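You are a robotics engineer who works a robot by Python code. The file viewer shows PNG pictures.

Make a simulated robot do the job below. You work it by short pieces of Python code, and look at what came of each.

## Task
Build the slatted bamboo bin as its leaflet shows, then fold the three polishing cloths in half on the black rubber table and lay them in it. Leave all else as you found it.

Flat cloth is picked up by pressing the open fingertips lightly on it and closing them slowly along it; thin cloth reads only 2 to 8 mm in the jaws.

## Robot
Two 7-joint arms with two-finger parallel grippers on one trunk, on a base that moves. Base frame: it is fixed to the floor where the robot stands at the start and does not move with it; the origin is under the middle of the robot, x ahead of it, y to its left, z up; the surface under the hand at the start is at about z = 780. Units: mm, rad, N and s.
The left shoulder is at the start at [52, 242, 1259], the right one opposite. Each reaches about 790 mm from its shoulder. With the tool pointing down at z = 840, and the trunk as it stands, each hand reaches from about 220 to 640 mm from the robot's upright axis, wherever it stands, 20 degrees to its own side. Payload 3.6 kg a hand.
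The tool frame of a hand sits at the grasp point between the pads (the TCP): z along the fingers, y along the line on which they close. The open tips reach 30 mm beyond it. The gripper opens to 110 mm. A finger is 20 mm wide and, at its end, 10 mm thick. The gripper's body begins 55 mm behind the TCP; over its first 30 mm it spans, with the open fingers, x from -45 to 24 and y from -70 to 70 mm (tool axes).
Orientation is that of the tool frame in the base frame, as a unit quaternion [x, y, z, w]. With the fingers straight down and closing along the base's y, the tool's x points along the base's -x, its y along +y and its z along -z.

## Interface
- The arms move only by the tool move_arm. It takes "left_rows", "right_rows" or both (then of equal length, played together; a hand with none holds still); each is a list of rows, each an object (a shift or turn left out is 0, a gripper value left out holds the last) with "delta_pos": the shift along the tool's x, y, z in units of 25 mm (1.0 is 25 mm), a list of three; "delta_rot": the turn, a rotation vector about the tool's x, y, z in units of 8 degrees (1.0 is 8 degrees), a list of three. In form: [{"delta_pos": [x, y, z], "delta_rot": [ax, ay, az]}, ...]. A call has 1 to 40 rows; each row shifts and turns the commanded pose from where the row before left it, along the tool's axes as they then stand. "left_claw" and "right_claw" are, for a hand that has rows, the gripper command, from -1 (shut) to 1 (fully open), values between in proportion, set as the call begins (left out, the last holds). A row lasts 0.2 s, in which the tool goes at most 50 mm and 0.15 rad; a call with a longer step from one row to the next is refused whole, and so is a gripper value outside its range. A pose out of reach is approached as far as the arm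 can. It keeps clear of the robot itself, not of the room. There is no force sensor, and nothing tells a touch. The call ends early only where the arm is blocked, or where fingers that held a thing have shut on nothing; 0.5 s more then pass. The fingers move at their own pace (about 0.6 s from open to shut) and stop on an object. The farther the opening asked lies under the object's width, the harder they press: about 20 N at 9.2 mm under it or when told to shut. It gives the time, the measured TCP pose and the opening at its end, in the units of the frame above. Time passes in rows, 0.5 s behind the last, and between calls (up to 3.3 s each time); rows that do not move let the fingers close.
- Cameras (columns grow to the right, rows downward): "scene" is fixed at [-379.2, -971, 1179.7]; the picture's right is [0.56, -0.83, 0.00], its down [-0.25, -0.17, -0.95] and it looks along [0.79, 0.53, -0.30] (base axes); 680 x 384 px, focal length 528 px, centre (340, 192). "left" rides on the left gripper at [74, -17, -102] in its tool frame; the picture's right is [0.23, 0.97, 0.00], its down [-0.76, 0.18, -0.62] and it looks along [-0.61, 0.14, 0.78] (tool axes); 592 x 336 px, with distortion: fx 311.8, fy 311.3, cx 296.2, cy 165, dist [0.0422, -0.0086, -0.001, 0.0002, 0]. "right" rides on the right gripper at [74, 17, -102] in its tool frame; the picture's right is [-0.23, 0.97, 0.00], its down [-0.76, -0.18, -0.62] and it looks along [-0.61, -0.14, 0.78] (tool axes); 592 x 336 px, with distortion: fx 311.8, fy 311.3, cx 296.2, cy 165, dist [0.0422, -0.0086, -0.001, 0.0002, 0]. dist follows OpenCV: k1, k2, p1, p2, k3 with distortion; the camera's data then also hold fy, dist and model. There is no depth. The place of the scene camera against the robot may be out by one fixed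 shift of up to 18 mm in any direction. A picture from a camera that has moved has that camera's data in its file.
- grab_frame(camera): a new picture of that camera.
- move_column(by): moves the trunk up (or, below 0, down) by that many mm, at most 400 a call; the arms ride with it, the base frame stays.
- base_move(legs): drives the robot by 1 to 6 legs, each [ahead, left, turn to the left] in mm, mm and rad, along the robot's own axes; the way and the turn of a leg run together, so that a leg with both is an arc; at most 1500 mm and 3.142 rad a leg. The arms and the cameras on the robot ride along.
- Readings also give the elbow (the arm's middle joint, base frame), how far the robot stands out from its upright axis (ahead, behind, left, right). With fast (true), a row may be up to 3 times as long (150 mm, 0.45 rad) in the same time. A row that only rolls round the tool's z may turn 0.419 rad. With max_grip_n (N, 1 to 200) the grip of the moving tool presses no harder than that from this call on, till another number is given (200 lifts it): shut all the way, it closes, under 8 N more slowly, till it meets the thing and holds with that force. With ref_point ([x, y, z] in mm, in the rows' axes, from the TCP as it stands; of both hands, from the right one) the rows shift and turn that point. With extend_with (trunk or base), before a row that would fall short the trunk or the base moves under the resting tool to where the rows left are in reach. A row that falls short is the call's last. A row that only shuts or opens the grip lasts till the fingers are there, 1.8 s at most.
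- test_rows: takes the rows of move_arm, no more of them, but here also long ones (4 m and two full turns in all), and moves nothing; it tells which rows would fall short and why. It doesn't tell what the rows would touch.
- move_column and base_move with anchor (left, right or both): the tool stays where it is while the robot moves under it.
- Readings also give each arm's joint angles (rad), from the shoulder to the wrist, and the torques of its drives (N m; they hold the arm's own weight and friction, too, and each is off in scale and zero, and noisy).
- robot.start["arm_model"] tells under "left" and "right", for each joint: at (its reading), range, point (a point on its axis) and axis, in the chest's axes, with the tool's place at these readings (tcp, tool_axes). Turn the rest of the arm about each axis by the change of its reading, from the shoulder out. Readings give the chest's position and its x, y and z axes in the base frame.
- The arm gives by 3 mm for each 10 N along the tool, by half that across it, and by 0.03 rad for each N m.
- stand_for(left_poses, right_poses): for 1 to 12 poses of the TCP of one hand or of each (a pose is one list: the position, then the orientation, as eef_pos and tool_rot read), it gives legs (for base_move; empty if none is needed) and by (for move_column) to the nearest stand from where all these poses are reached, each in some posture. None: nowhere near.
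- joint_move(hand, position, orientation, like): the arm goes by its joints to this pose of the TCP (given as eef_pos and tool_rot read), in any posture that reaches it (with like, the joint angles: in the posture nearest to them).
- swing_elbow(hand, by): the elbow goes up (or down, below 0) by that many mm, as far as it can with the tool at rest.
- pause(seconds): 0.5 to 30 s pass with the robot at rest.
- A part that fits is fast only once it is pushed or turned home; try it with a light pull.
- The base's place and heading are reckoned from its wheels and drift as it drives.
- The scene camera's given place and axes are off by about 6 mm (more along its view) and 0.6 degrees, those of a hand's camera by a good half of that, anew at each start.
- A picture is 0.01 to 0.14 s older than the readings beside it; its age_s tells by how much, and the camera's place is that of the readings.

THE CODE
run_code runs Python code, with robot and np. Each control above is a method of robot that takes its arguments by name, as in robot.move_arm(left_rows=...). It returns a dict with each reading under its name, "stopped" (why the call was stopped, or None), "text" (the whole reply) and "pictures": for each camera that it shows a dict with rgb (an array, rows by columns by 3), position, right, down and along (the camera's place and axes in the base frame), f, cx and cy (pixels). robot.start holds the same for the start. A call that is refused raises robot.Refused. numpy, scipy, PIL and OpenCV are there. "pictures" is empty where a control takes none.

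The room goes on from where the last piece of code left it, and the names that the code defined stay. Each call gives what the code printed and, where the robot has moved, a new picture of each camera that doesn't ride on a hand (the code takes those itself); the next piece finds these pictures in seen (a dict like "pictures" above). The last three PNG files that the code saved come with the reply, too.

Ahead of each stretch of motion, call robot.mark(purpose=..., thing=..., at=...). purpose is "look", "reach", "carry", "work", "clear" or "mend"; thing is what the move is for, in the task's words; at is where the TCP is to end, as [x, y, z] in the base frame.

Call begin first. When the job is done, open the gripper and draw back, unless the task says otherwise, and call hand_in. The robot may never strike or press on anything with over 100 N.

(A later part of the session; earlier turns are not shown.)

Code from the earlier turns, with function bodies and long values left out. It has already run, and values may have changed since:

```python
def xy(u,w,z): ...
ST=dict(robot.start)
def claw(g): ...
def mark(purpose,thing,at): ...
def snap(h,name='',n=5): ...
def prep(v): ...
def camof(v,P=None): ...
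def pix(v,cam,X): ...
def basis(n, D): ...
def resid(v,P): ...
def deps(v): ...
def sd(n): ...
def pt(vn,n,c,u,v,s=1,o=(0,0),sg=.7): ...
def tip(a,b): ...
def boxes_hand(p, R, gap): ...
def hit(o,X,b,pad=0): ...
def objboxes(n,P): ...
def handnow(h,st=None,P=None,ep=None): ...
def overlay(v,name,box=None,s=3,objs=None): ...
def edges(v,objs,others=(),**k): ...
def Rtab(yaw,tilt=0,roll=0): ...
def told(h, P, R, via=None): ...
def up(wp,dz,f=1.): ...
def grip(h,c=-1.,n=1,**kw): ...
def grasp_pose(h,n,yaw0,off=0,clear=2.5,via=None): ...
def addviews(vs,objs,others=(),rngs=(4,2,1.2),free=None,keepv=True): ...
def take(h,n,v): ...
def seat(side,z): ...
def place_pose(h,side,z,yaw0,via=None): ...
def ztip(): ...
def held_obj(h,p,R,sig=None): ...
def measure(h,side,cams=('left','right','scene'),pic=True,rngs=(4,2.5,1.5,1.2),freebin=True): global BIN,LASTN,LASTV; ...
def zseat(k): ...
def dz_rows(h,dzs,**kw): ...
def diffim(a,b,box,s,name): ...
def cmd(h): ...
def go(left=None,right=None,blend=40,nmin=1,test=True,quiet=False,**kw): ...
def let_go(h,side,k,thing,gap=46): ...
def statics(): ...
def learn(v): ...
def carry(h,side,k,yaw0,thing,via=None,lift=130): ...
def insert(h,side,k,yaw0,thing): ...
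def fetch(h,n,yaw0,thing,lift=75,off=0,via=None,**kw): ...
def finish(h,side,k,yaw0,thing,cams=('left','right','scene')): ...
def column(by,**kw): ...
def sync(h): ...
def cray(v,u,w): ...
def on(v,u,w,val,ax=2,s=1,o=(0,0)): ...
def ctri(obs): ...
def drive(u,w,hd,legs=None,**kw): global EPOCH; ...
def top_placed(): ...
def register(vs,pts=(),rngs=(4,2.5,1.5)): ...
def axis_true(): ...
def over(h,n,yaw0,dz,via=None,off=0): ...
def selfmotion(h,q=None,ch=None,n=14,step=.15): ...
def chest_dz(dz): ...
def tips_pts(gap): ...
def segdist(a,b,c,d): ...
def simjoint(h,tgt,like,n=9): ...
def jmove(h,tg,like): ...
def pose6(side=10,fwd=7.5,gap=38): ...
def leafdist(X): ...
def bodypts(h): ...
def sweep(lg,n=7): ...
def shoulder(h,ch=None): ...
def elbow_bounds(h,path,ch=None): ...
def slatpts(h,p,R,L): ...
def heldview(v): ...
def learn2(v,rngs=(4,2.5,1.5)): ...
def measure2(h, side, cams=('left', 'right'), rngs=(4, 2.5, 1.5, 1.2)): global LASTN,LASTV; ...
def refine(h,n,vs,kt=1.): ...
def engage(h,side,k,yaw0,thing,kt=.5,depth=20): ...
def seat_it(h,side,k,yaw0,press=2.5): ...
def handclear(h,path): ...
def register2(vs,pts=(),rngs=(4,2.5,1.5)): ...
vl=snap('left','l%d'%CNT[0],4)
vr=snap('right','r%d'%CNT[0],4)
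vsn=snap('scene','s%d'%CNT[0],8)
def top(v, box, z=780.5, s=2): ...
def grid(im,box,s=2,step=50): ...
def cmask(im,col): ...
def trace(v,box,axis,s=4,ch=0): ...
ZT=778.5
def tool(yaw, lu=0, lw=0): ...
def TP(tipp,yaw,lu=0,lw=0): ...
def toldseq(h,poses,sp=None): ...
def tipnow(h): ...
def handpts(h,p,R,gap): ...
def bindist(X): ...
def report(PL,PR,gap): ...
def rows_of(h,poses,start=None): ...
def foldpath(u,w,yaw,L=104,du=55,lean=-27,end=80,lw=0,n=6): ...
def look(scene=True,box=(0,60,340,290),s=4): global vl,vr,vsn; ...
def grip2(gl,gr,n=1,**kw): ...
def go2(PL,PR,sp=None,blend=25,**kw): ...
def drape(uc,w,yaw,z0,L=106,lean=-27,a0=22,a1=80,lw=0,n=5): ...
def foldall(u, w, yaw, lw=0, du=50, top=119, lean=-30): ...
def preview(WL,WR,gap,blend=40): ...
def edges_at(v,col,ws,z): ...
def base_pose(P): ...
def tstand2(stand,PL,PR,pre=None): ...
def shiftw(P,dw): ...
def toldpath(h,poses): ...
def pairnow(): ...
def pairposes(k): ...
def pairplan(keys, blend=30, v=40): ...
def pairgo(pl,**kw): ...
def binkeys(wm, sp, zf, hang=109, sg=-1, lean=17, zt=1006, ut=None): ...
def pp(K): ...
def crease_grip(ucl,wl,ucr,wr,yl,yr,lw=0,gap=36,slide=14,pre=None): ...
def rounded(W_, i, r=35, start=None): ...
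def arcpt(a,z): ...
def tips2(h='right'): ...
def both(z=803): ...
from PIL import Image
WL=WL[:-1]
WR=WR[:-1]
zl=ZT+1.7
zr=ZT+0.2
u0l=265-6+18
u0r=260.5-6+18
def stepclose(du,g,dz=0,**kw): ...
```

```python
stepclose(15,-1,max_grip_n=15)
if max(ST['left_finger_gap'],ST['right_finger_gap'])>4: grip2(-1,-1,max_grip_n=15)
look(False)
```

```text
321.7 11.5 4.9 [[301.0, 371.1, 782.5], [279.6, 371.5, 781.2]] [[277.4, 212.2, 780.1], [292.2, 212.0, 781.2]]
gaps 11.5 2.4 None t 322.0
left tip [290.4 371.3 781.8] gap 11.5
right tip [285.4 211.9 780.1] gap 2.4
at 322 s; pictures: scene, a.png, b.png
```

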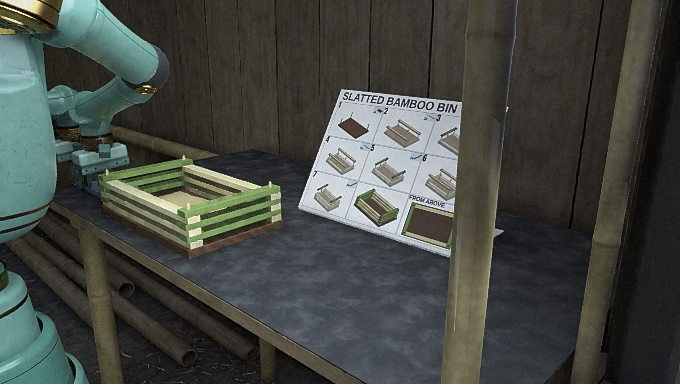

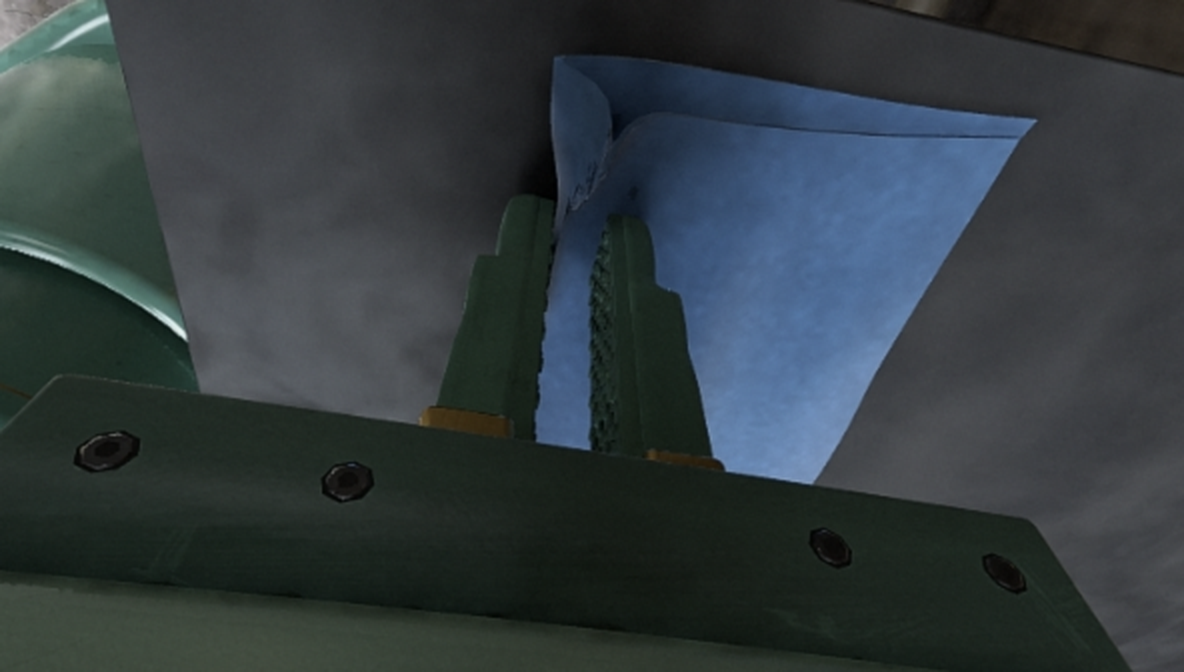

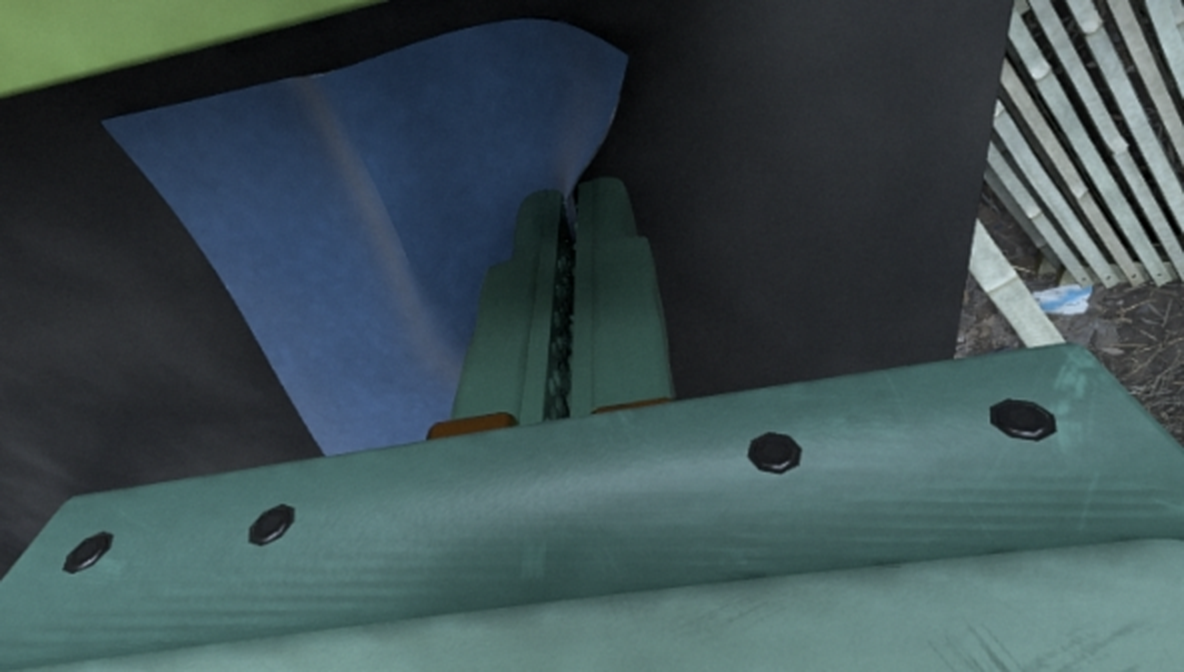

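```python
v=snap('left','lz',8); prep(v)
im=v['rgb'].astype(np.float32)[10:180,230:400]
im=np.clip((im/160)**0.8*255,0,255).astype(np.uint8)
Image.fromarray(im).resize((170*6,170*6),Image.BICUBIC).save('a.png')
print(ST['left_finger_gap'], ST['left_joint torques'])
```

```text
11.5 [8.77, 3.82, 4.55, 2.79, -0.55, 0.39, -0.2]
at 322 s; pictures: a.png
```

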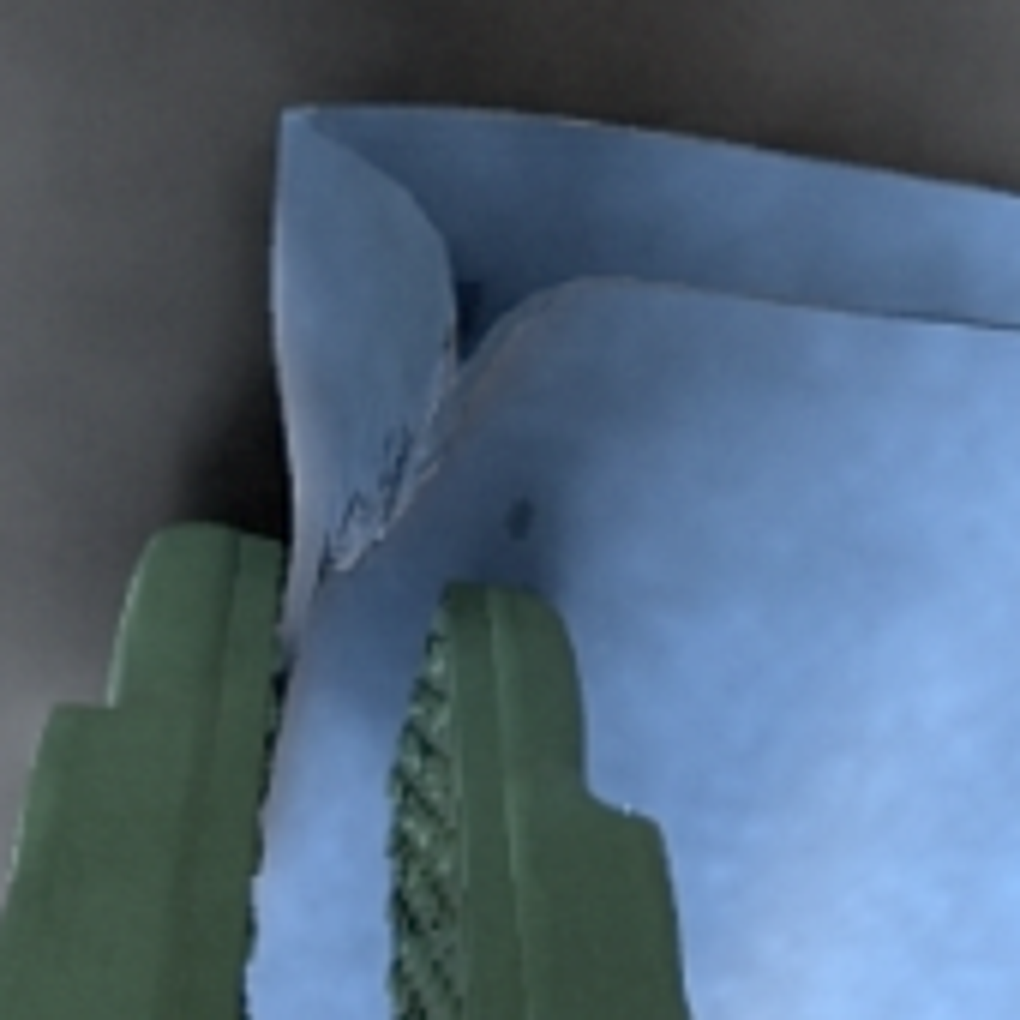

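```python
mark('carry','blue polishing cloth',xy(287,290,ZT+36))
PL=[TP((u0l+14,371,zl+4.0),-91,-4,0)]; PR=[TP((u0r+14,210.5,zr+4.0),89,-4,0)]
go(left=toldseq('left',PL,[.1]),right=toldseq('right',PR,[.1]),blend=1,quiet=True,left_claw=-1,right_claw=-1,max_grip_n=15)
look(False)
```

```text
left tip [290.6 371.7 785.8] gap 7.0
right tip [285.9 211.4 782.4] gap 2.4
at 323 s; pictures: scene, a.png, b.png
```

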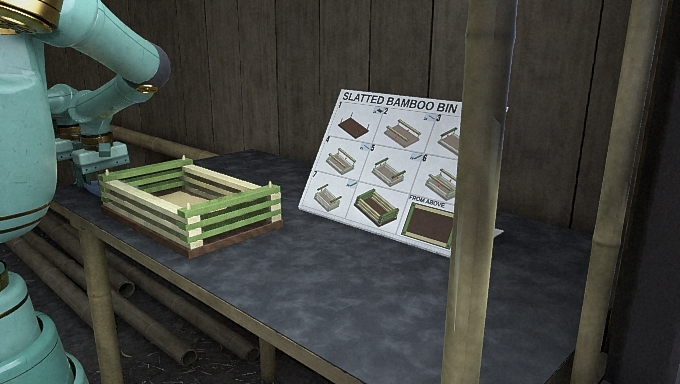

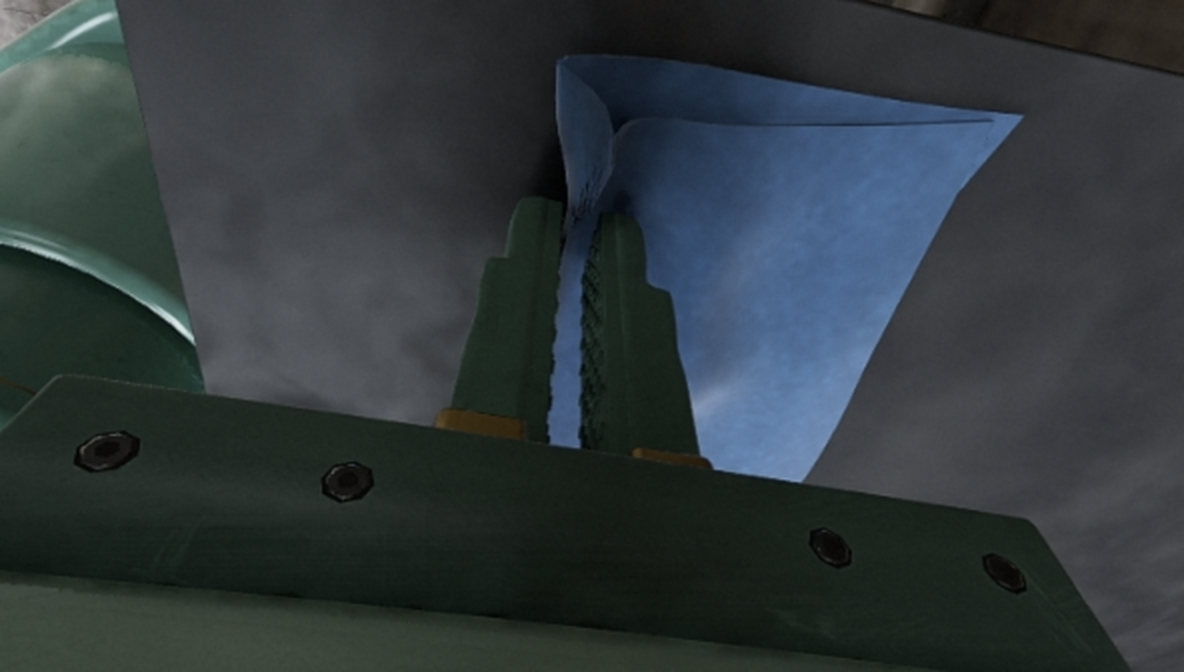

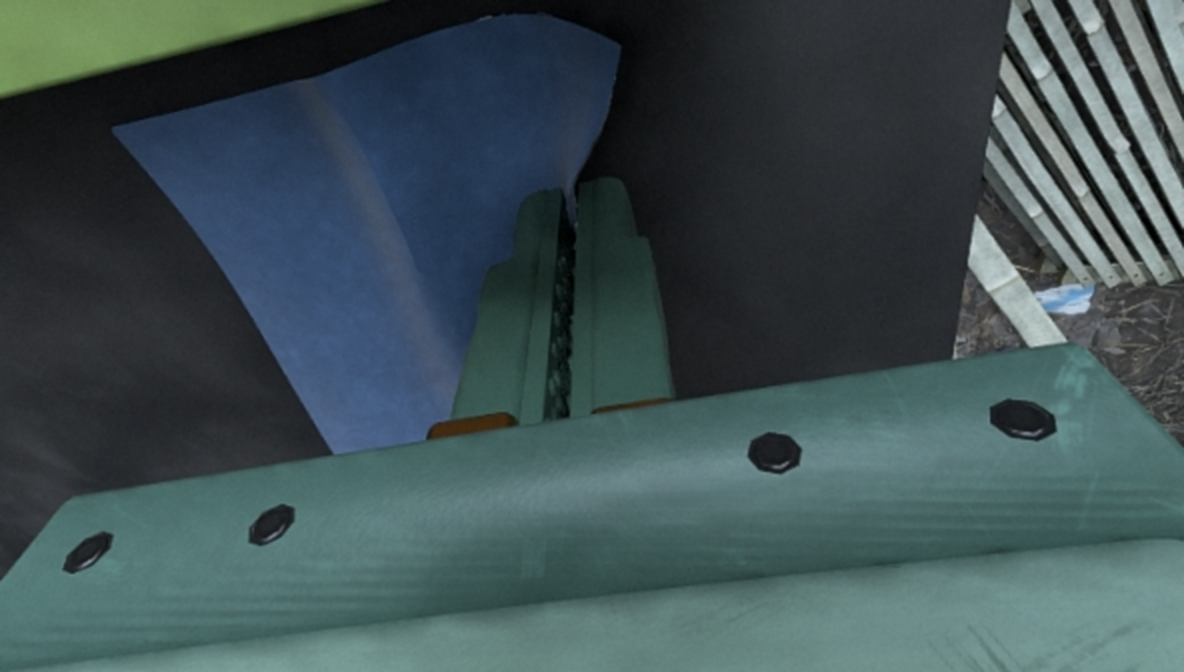

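```python
v=snap('left','lz',8); prep(v)
im=v['rgb'].astype(np.float32)[10:240,230:520]
im=np.clip((im/170)**0.9*255,0,255).astype(np.uint8)
Image.fromarray(im).resize((290*4,230*4),Image.BICUBIC).save('a.png')
bx=(250,410,280,440); bx2=(250,410,145,305)
I=Image.new('RGB',(160*4*2+10,160*4))
I.paste(grid(top(v,bx,z=781,s=4),bx,4,20),(0,0)); I.paste(grid(top(vr,bx2,z=781,s=4),bx2,4,20),(650,0)); I.save('c.png')
```

```text
at 323 s; pictures: a.png, c.png
```

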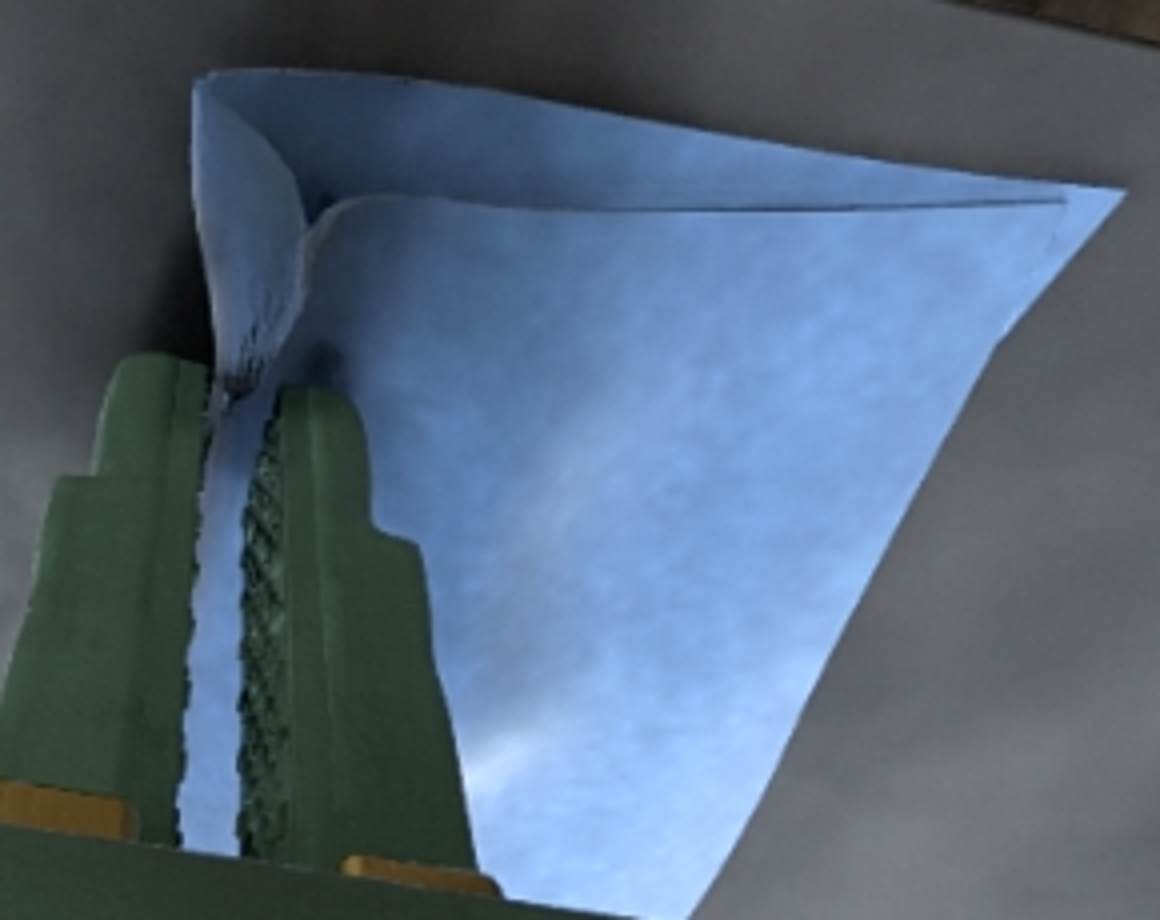

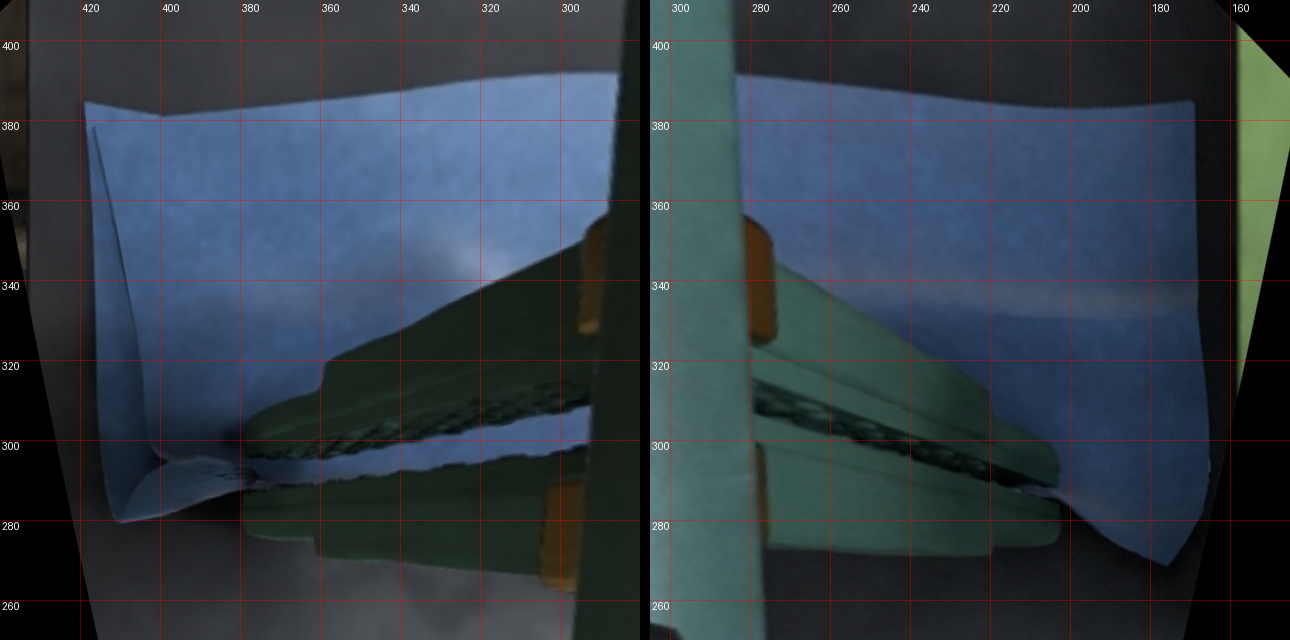

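```python
k0=pairnow(); print(k0)
pl=pairplan([(k0[0]+8,k0[1],ZT+40,k0[3],-2,0,k0[6],.45),(k0[0]+45,k0[1],ZT+110,0,0,0,k0[6],.6),(k0[0]+62,k0[1],1006,0,0,0,k0[6],.8)])
assert pl['bin']>15
mark('carry','blue polishing cloth',xy(k0[0]+62,k0[1],1036))
pairgo(pl)
look(True,box=(0,20,340,250))
```

```text
[288.24 291.54 784.11  -1.67  -3.87  -0.04 160.41]
10 rows {'bin': 43, 'leaf': 418, 'hands': 66, 'wmin': 111, 'elb': -77} every row is in reach
t 325.4 None pair [ 349.8  292.7 1006.    -0.4   -0.2   -0.   160.4]
left uw [ 343.29  371.06 1037.9 ] yaw -89.97 tilt -0.20 roll -0.47 gap 2.4 elbow [ 108.75  516.94 1137.9 ] q [1.094, 0.913, -0.831, 1.894, 2.258, -2.463, 0.047]
right uw [ 339.62  211.11 1036.9 ] yaw 90.44 tilt -0.14 roll 0.34 gap 2.1 elbow [ 305.21  -76.18 1240.9 ] q [1.698, -0.241, -1.632, 1.18, 2.19, -1.84, 0.56]
left tip [ 350.3  372.9 1005.8] gap 2.4
right tip [ 349.3  212.5 1006.3] gap 2.1
at 326 s; pictures: scene, a.png, b.png, c.png
```

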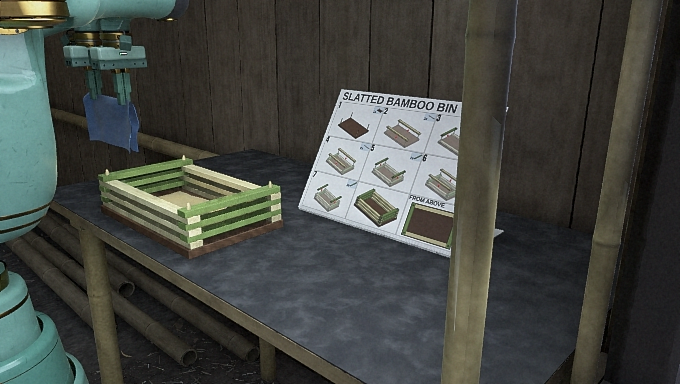

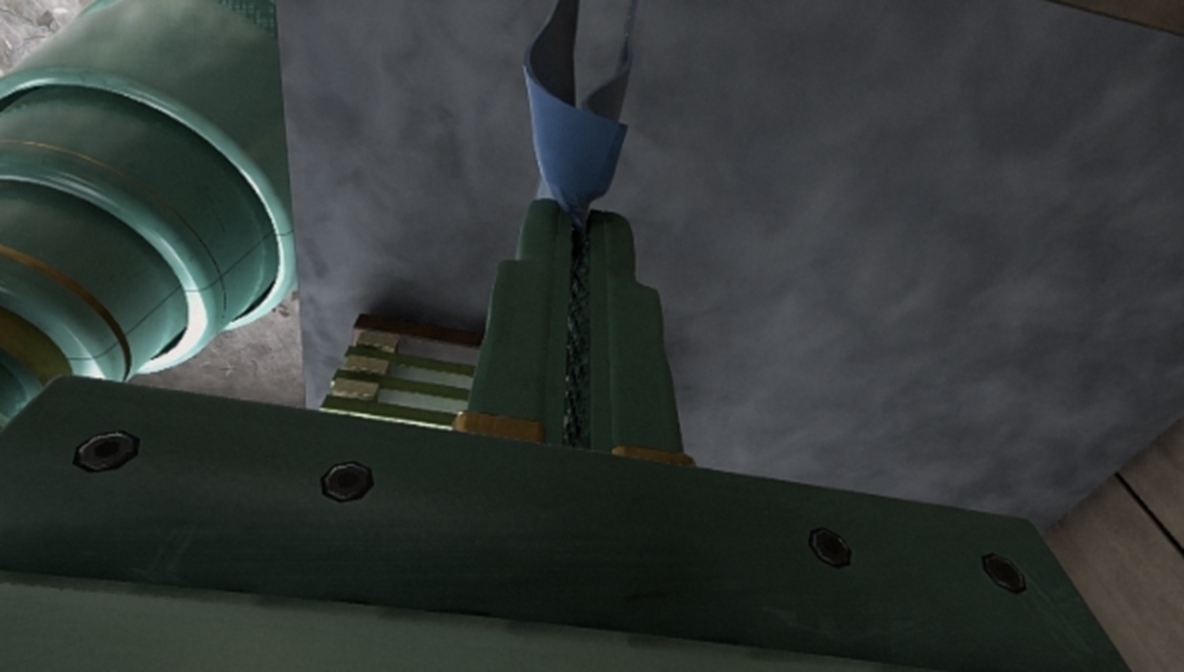

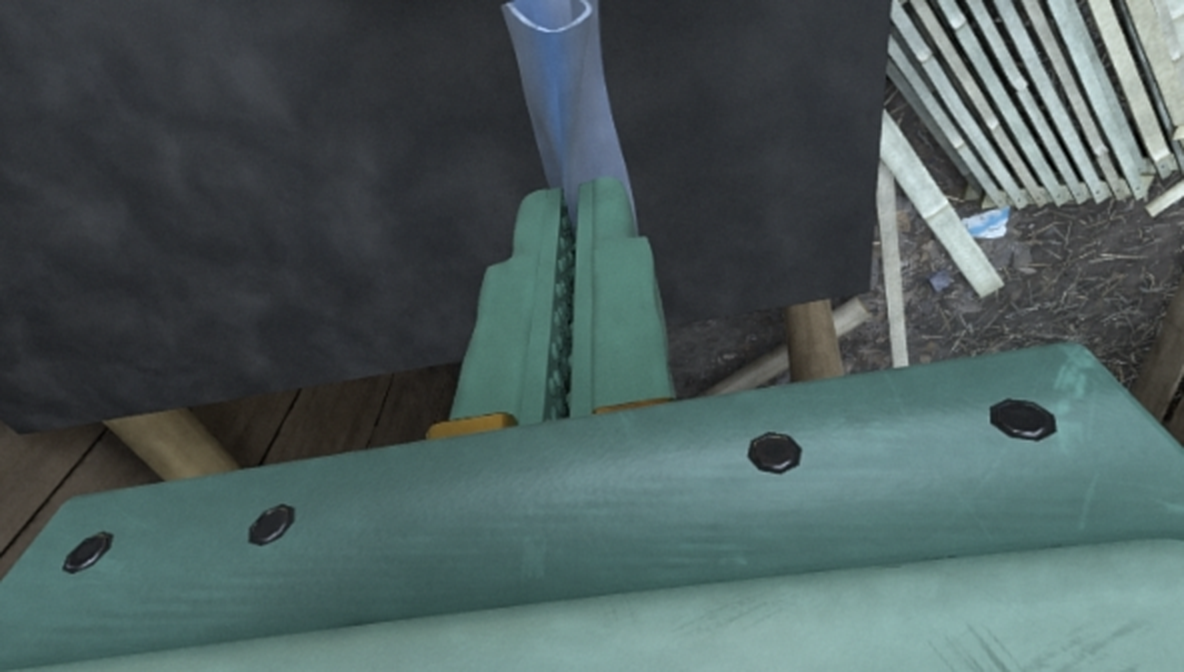

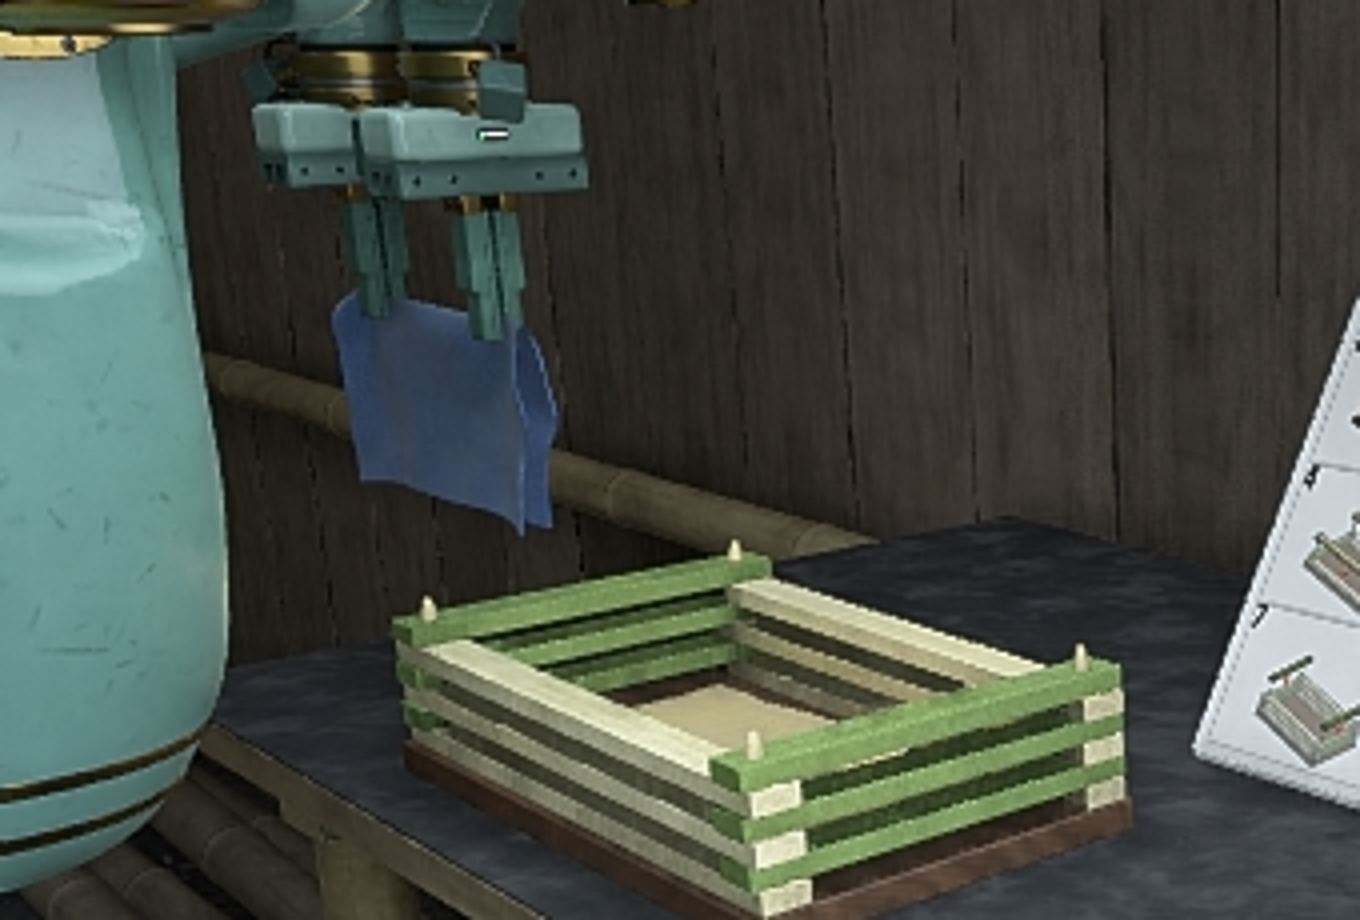

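```python
cam=camof(vsn)
def ray_u(px,py,u=None,w=None):
    # scene pixel -> point on plane u or w
    from scipy.optimize import least_squares
    if u is not None: f=lambda x:pix(vsn,cam,np.array([[u,x[0],x[1]]]))[0]-[px,py]; r=least_squares(f,[250,900]).x; return np.r_[u,r].round(1)
    f=lambda x:pix(vsn,cam,np.array([[x[0],w,x[1]]]))[0]-[px,py]; r=least_squares(f,[350,900]).x; return np.r_[r[0],w,r[1]].round(1)
for name,(x,y),w in (('near right',(522,536),167),('far right',(552,527),167),('near left',(362,479),417),('far bulge',(558,420),167),('rtip',(497,339),203),('ltip',(378,316),363)):
    print(name,ray_u(x/4-.375,20+y/4-.375,w=w))
K=binkeys(-30,160.4,809,hang=108)
for k in K: print(np.round(k,1))
pl=pairplan(K[:3],blend=35)
```

```text
near right [329.9 167.  896.7]
far right [348.8 167.  899. ]
near left [340.6 417.  892.2]
far bulge [359.6 167.  961.7]
rtip [ 345.2  203.  1007. ]
ltip [ 343.3  363.  1005.4]
[ 392.   -30.  1006.     0.     0.     0.   160.4    1. ]
[398.  -30.  961.    0.    0.    0.  160.4   0.7]
[425.  -30.  928.    0.    0.    0.  160.4   0.4]
[408.2 -30.  909.2   0.   -3.4   0.  160.4   0.4]
[385.3 -30.  895.4   0.   -6.8   0.  160.4   0.4]
[360.5 -30.  877.6   0.  -10.2   0.  160.4   0.4]
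[337.6 -30.  856.8   0.  -13.6   0.  160.4   0.4]
[318.8 -30.  833.    0.  -17.    0.  160.4   0.4]
13 rows {'bin': 70, 'leaf': 188, 'hands': 66, 'wmin': -210, 'elb': -383} every row is in reach
at 328 s; pictures: scene
```

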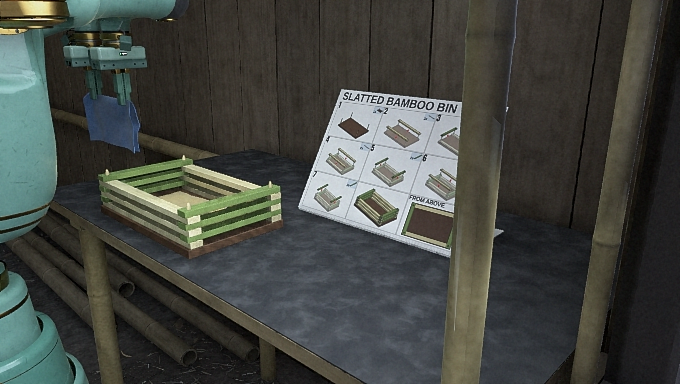

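```python
K=binkeys(-29,160.4,807,hang=110)
pl=pairplan(K[:3],blend=35); assert pl['bin']>15
mark('carry','blue polishing cloth',xy(K[-1][0]-9,-29,K[-1][2]+29))
pairgo(pl)
look(True,box=(0,60,340,290))
register2([vl,vr],rngs=(4,2.5,1.5))
print(pairnow().round(1))
```

```text
13 rows {'bin': 70, 'leaf': 188, 'hands': 66, 'wmin': -209, 'elb': -382} every row is in reach
t 330.7 None pair [424.6 -28.1 927.7  -0.6  -0.    0.1 160.5]
left uw [419.73  50.46 959.9 ] yaw -90.04 tilt -0.01 roll -0.16 gap 2.4 elbow [ 237.29  267.48 1092.1 ] q [1.152, -0.016, -1.089, 1.302, 1.763, -2.32, 0.237]
right uw [ 416.06 -108.88  957.9 ] yaw 90.60 tilt -0.32 roll 0.02 gap 2.1 elbow [ 297.73 -369.05 1191.  ] q [1.501, 0.73, -1.623, 1.822, 1.932, -1.738, 0.201]
left tip [425.4  52.2 928.1] gap 2.4
right tip [ 423.8 -108.4  927.4] gap 2.1
epoch [ 7.88  3.46 -0.07] [0.7  1.2  0.11] bin [353.17 -32.18   0.19]
l169 95 med 0.11 [ 0.12  0.01 -0.05 -0.   -0.02 -0.  ]
r169 86 med 0.09 [-0.03 -0.   -0.23 -0.   -0.02  0.  ]
[424.9 -28.  927.7  -0.6  -0.    0.1 160.5]
at 331 s; pictures: scene, a.png, b.png, c.png
```

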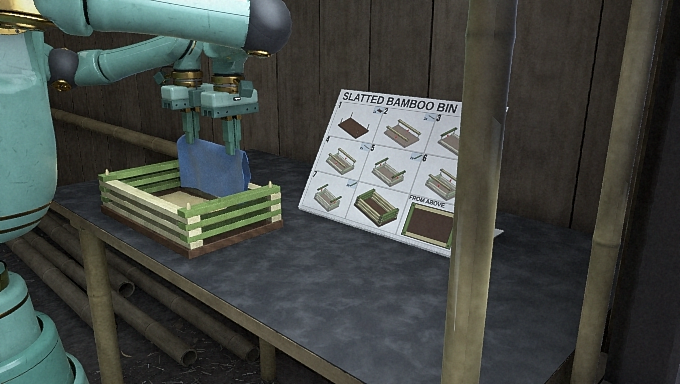

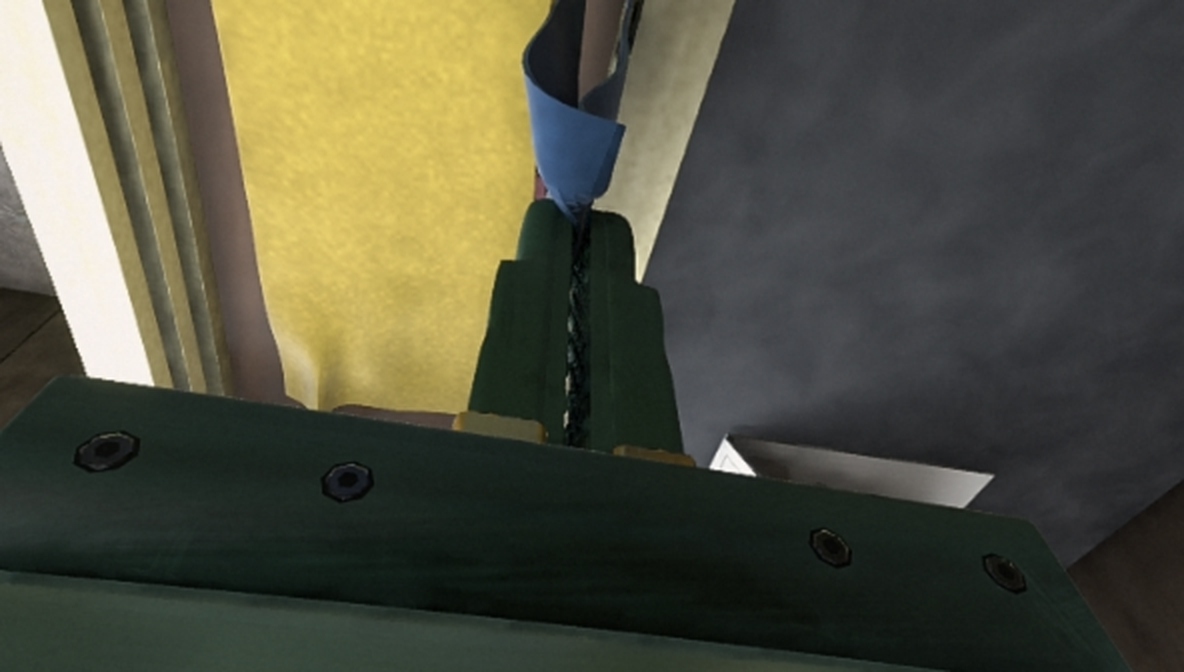

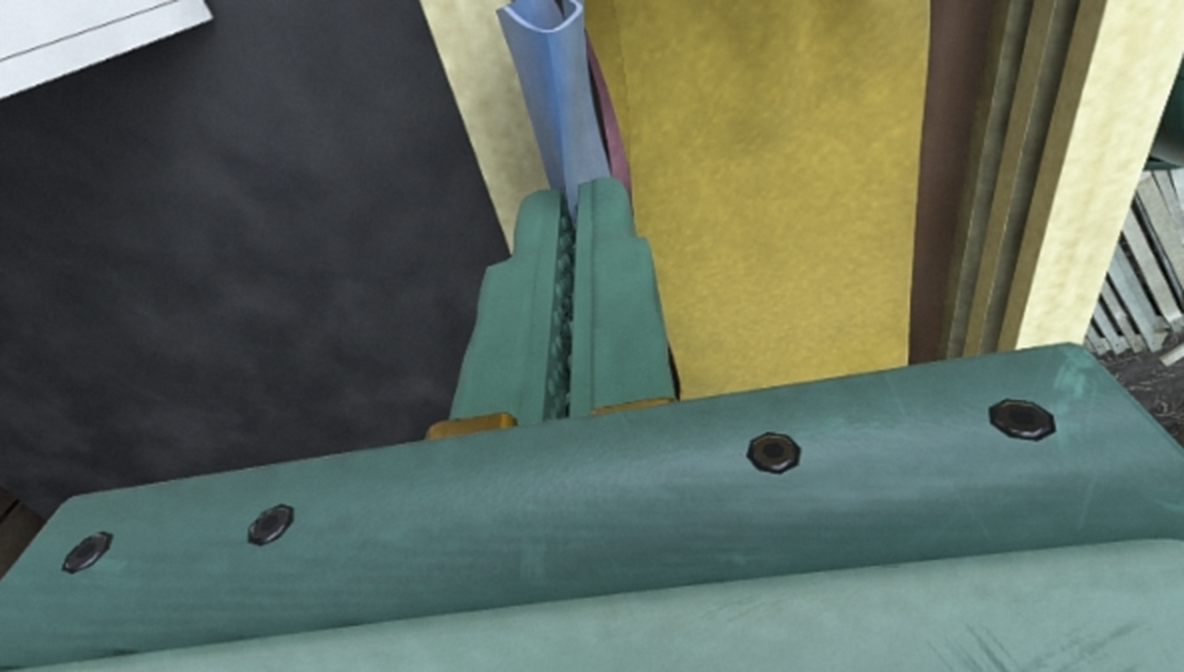

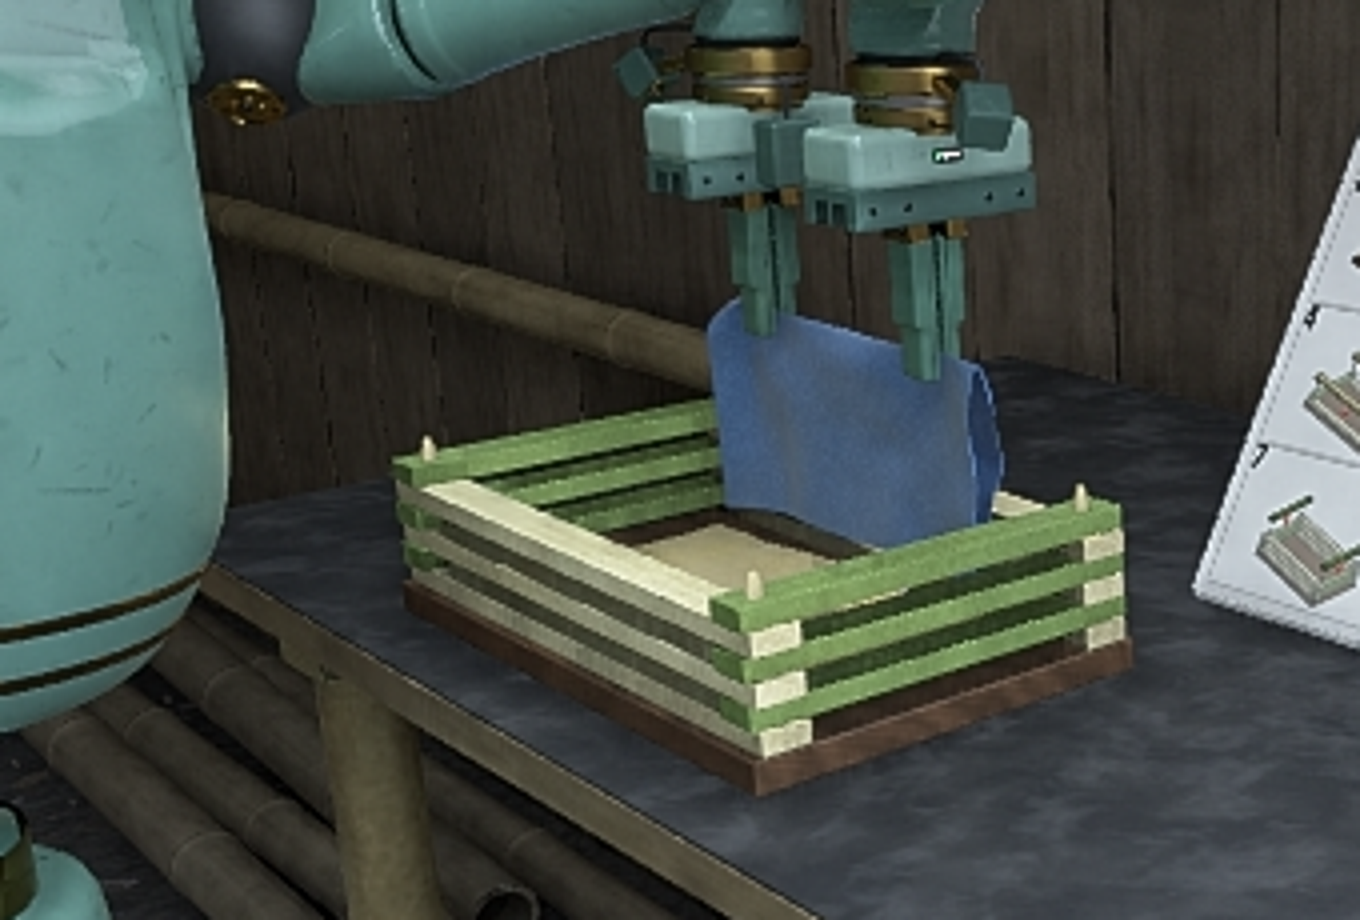

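```python
pl=pairplan(K[3:],blend=12); assert pl['bin']>9
pairgo(pl)
look(True)
```

```text
9 rows {'bin': 21, 'leaf': 192, 'hands': 66, 'wmin': -209, 'elb': -398} every row is in reach
t 334.0 None pair [315.9 -28.  831.2  -0.1 -16.8  -0.1 160.1]
left uw [302.05  50.24 861.9 ] yaw -89.73 tilt -0.02 roll -16.96 gap 2.4 elbow [ 153.69  320.8  1000.9 ] q [0.789, 0.195, -1.326, 1.862, 1.171, -2.122, 0.422]
right uw [ 298.79 -109.13  860.3 ] yaw 90.22 tilt 0.26 roll 16.87 gap 2.1 elbow [ 263.4  -387.88 1121.9 ] q [1.206, 0.784, -1.831, 2.251, 1.14, -1.681, 0.719]
left tip [316.1  52.  831.6] gap 2.4
right tip [ 315.7 -108.1  830.8] gap 2.1
at 334 s; pictures: scene, a.png, b.png, c.png
```

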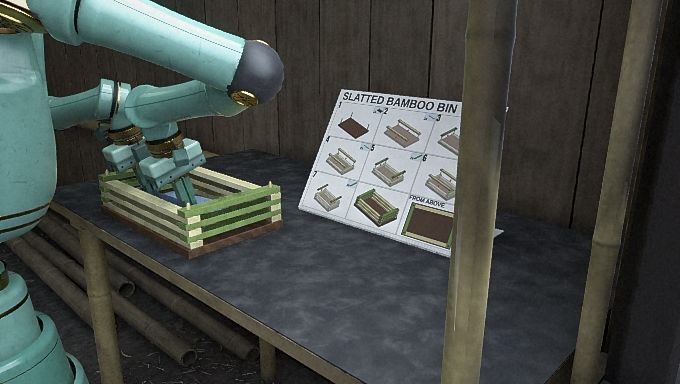

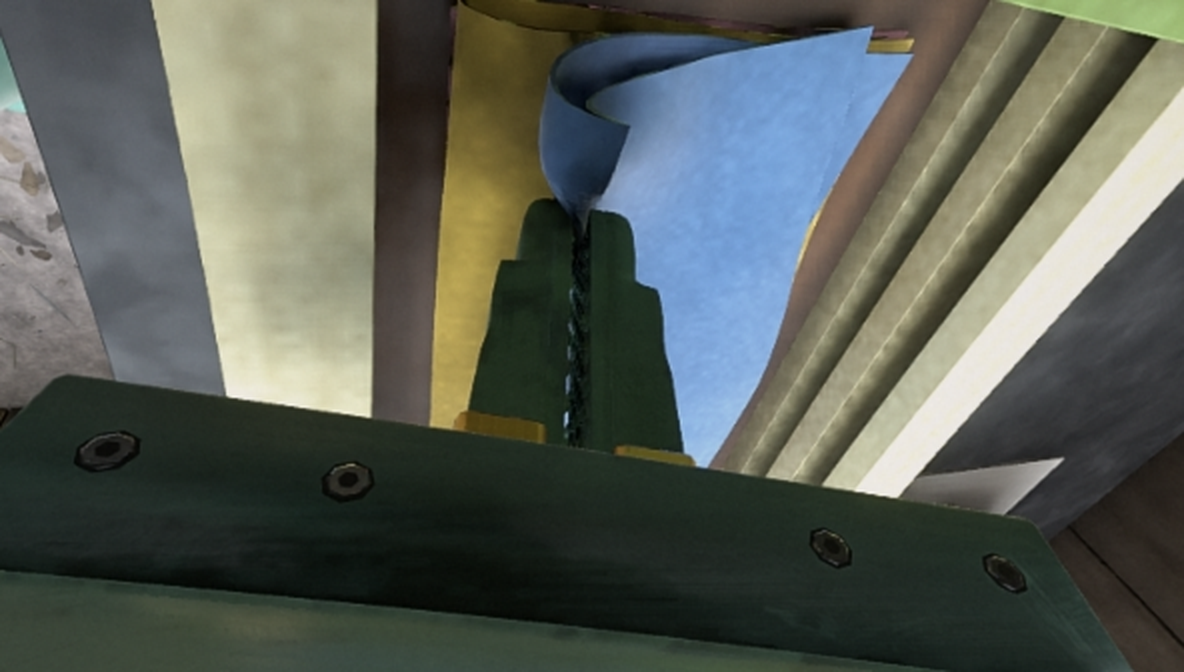

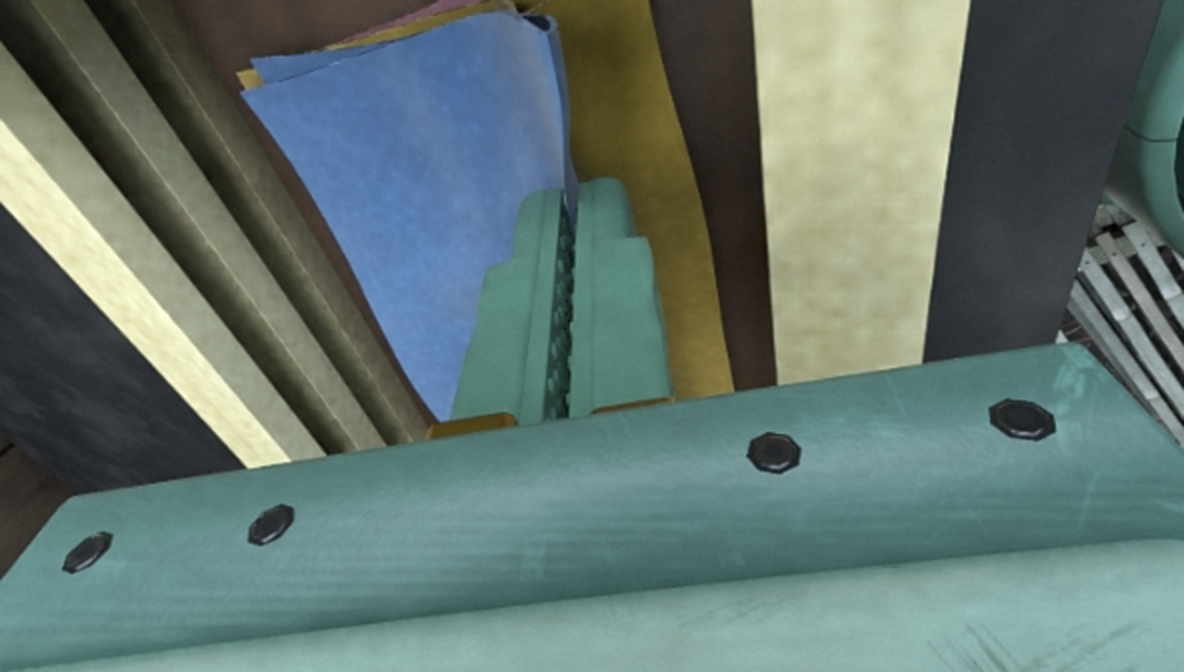

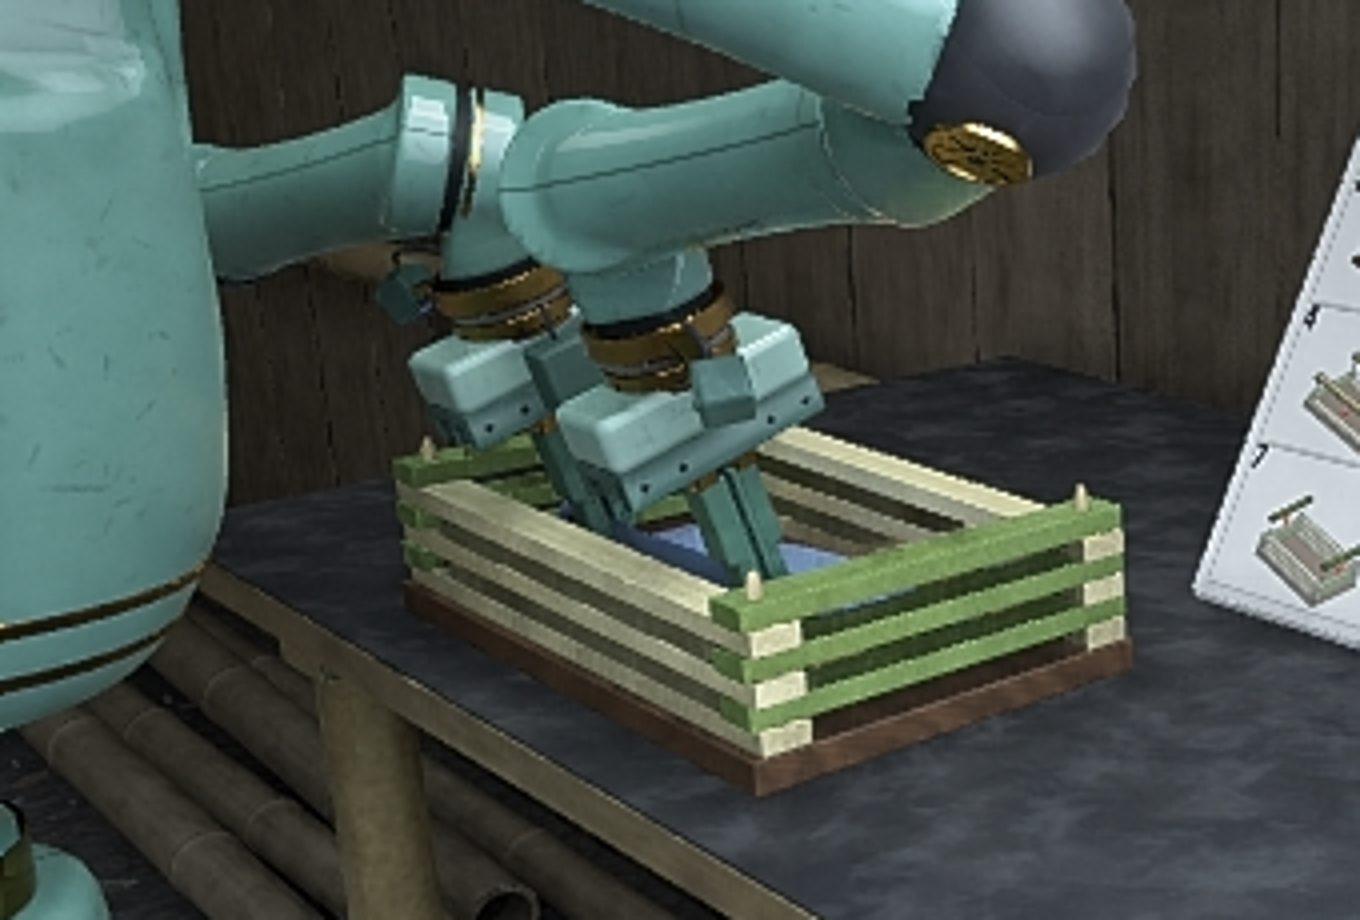

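```python
mark('clear','blue polishing cloth',xy(330,-29,945))
grip2(claw(20),claw(20))
look(False)
```

```text
gaps 20.6 20.3 None t 334.6
left tip [317.4  52.1 831.6] gap 20.6
right tip [ 316.3 -108.1  830.3] gap 20.3
at 335 s; pictures: scene, a.png, b.png
```

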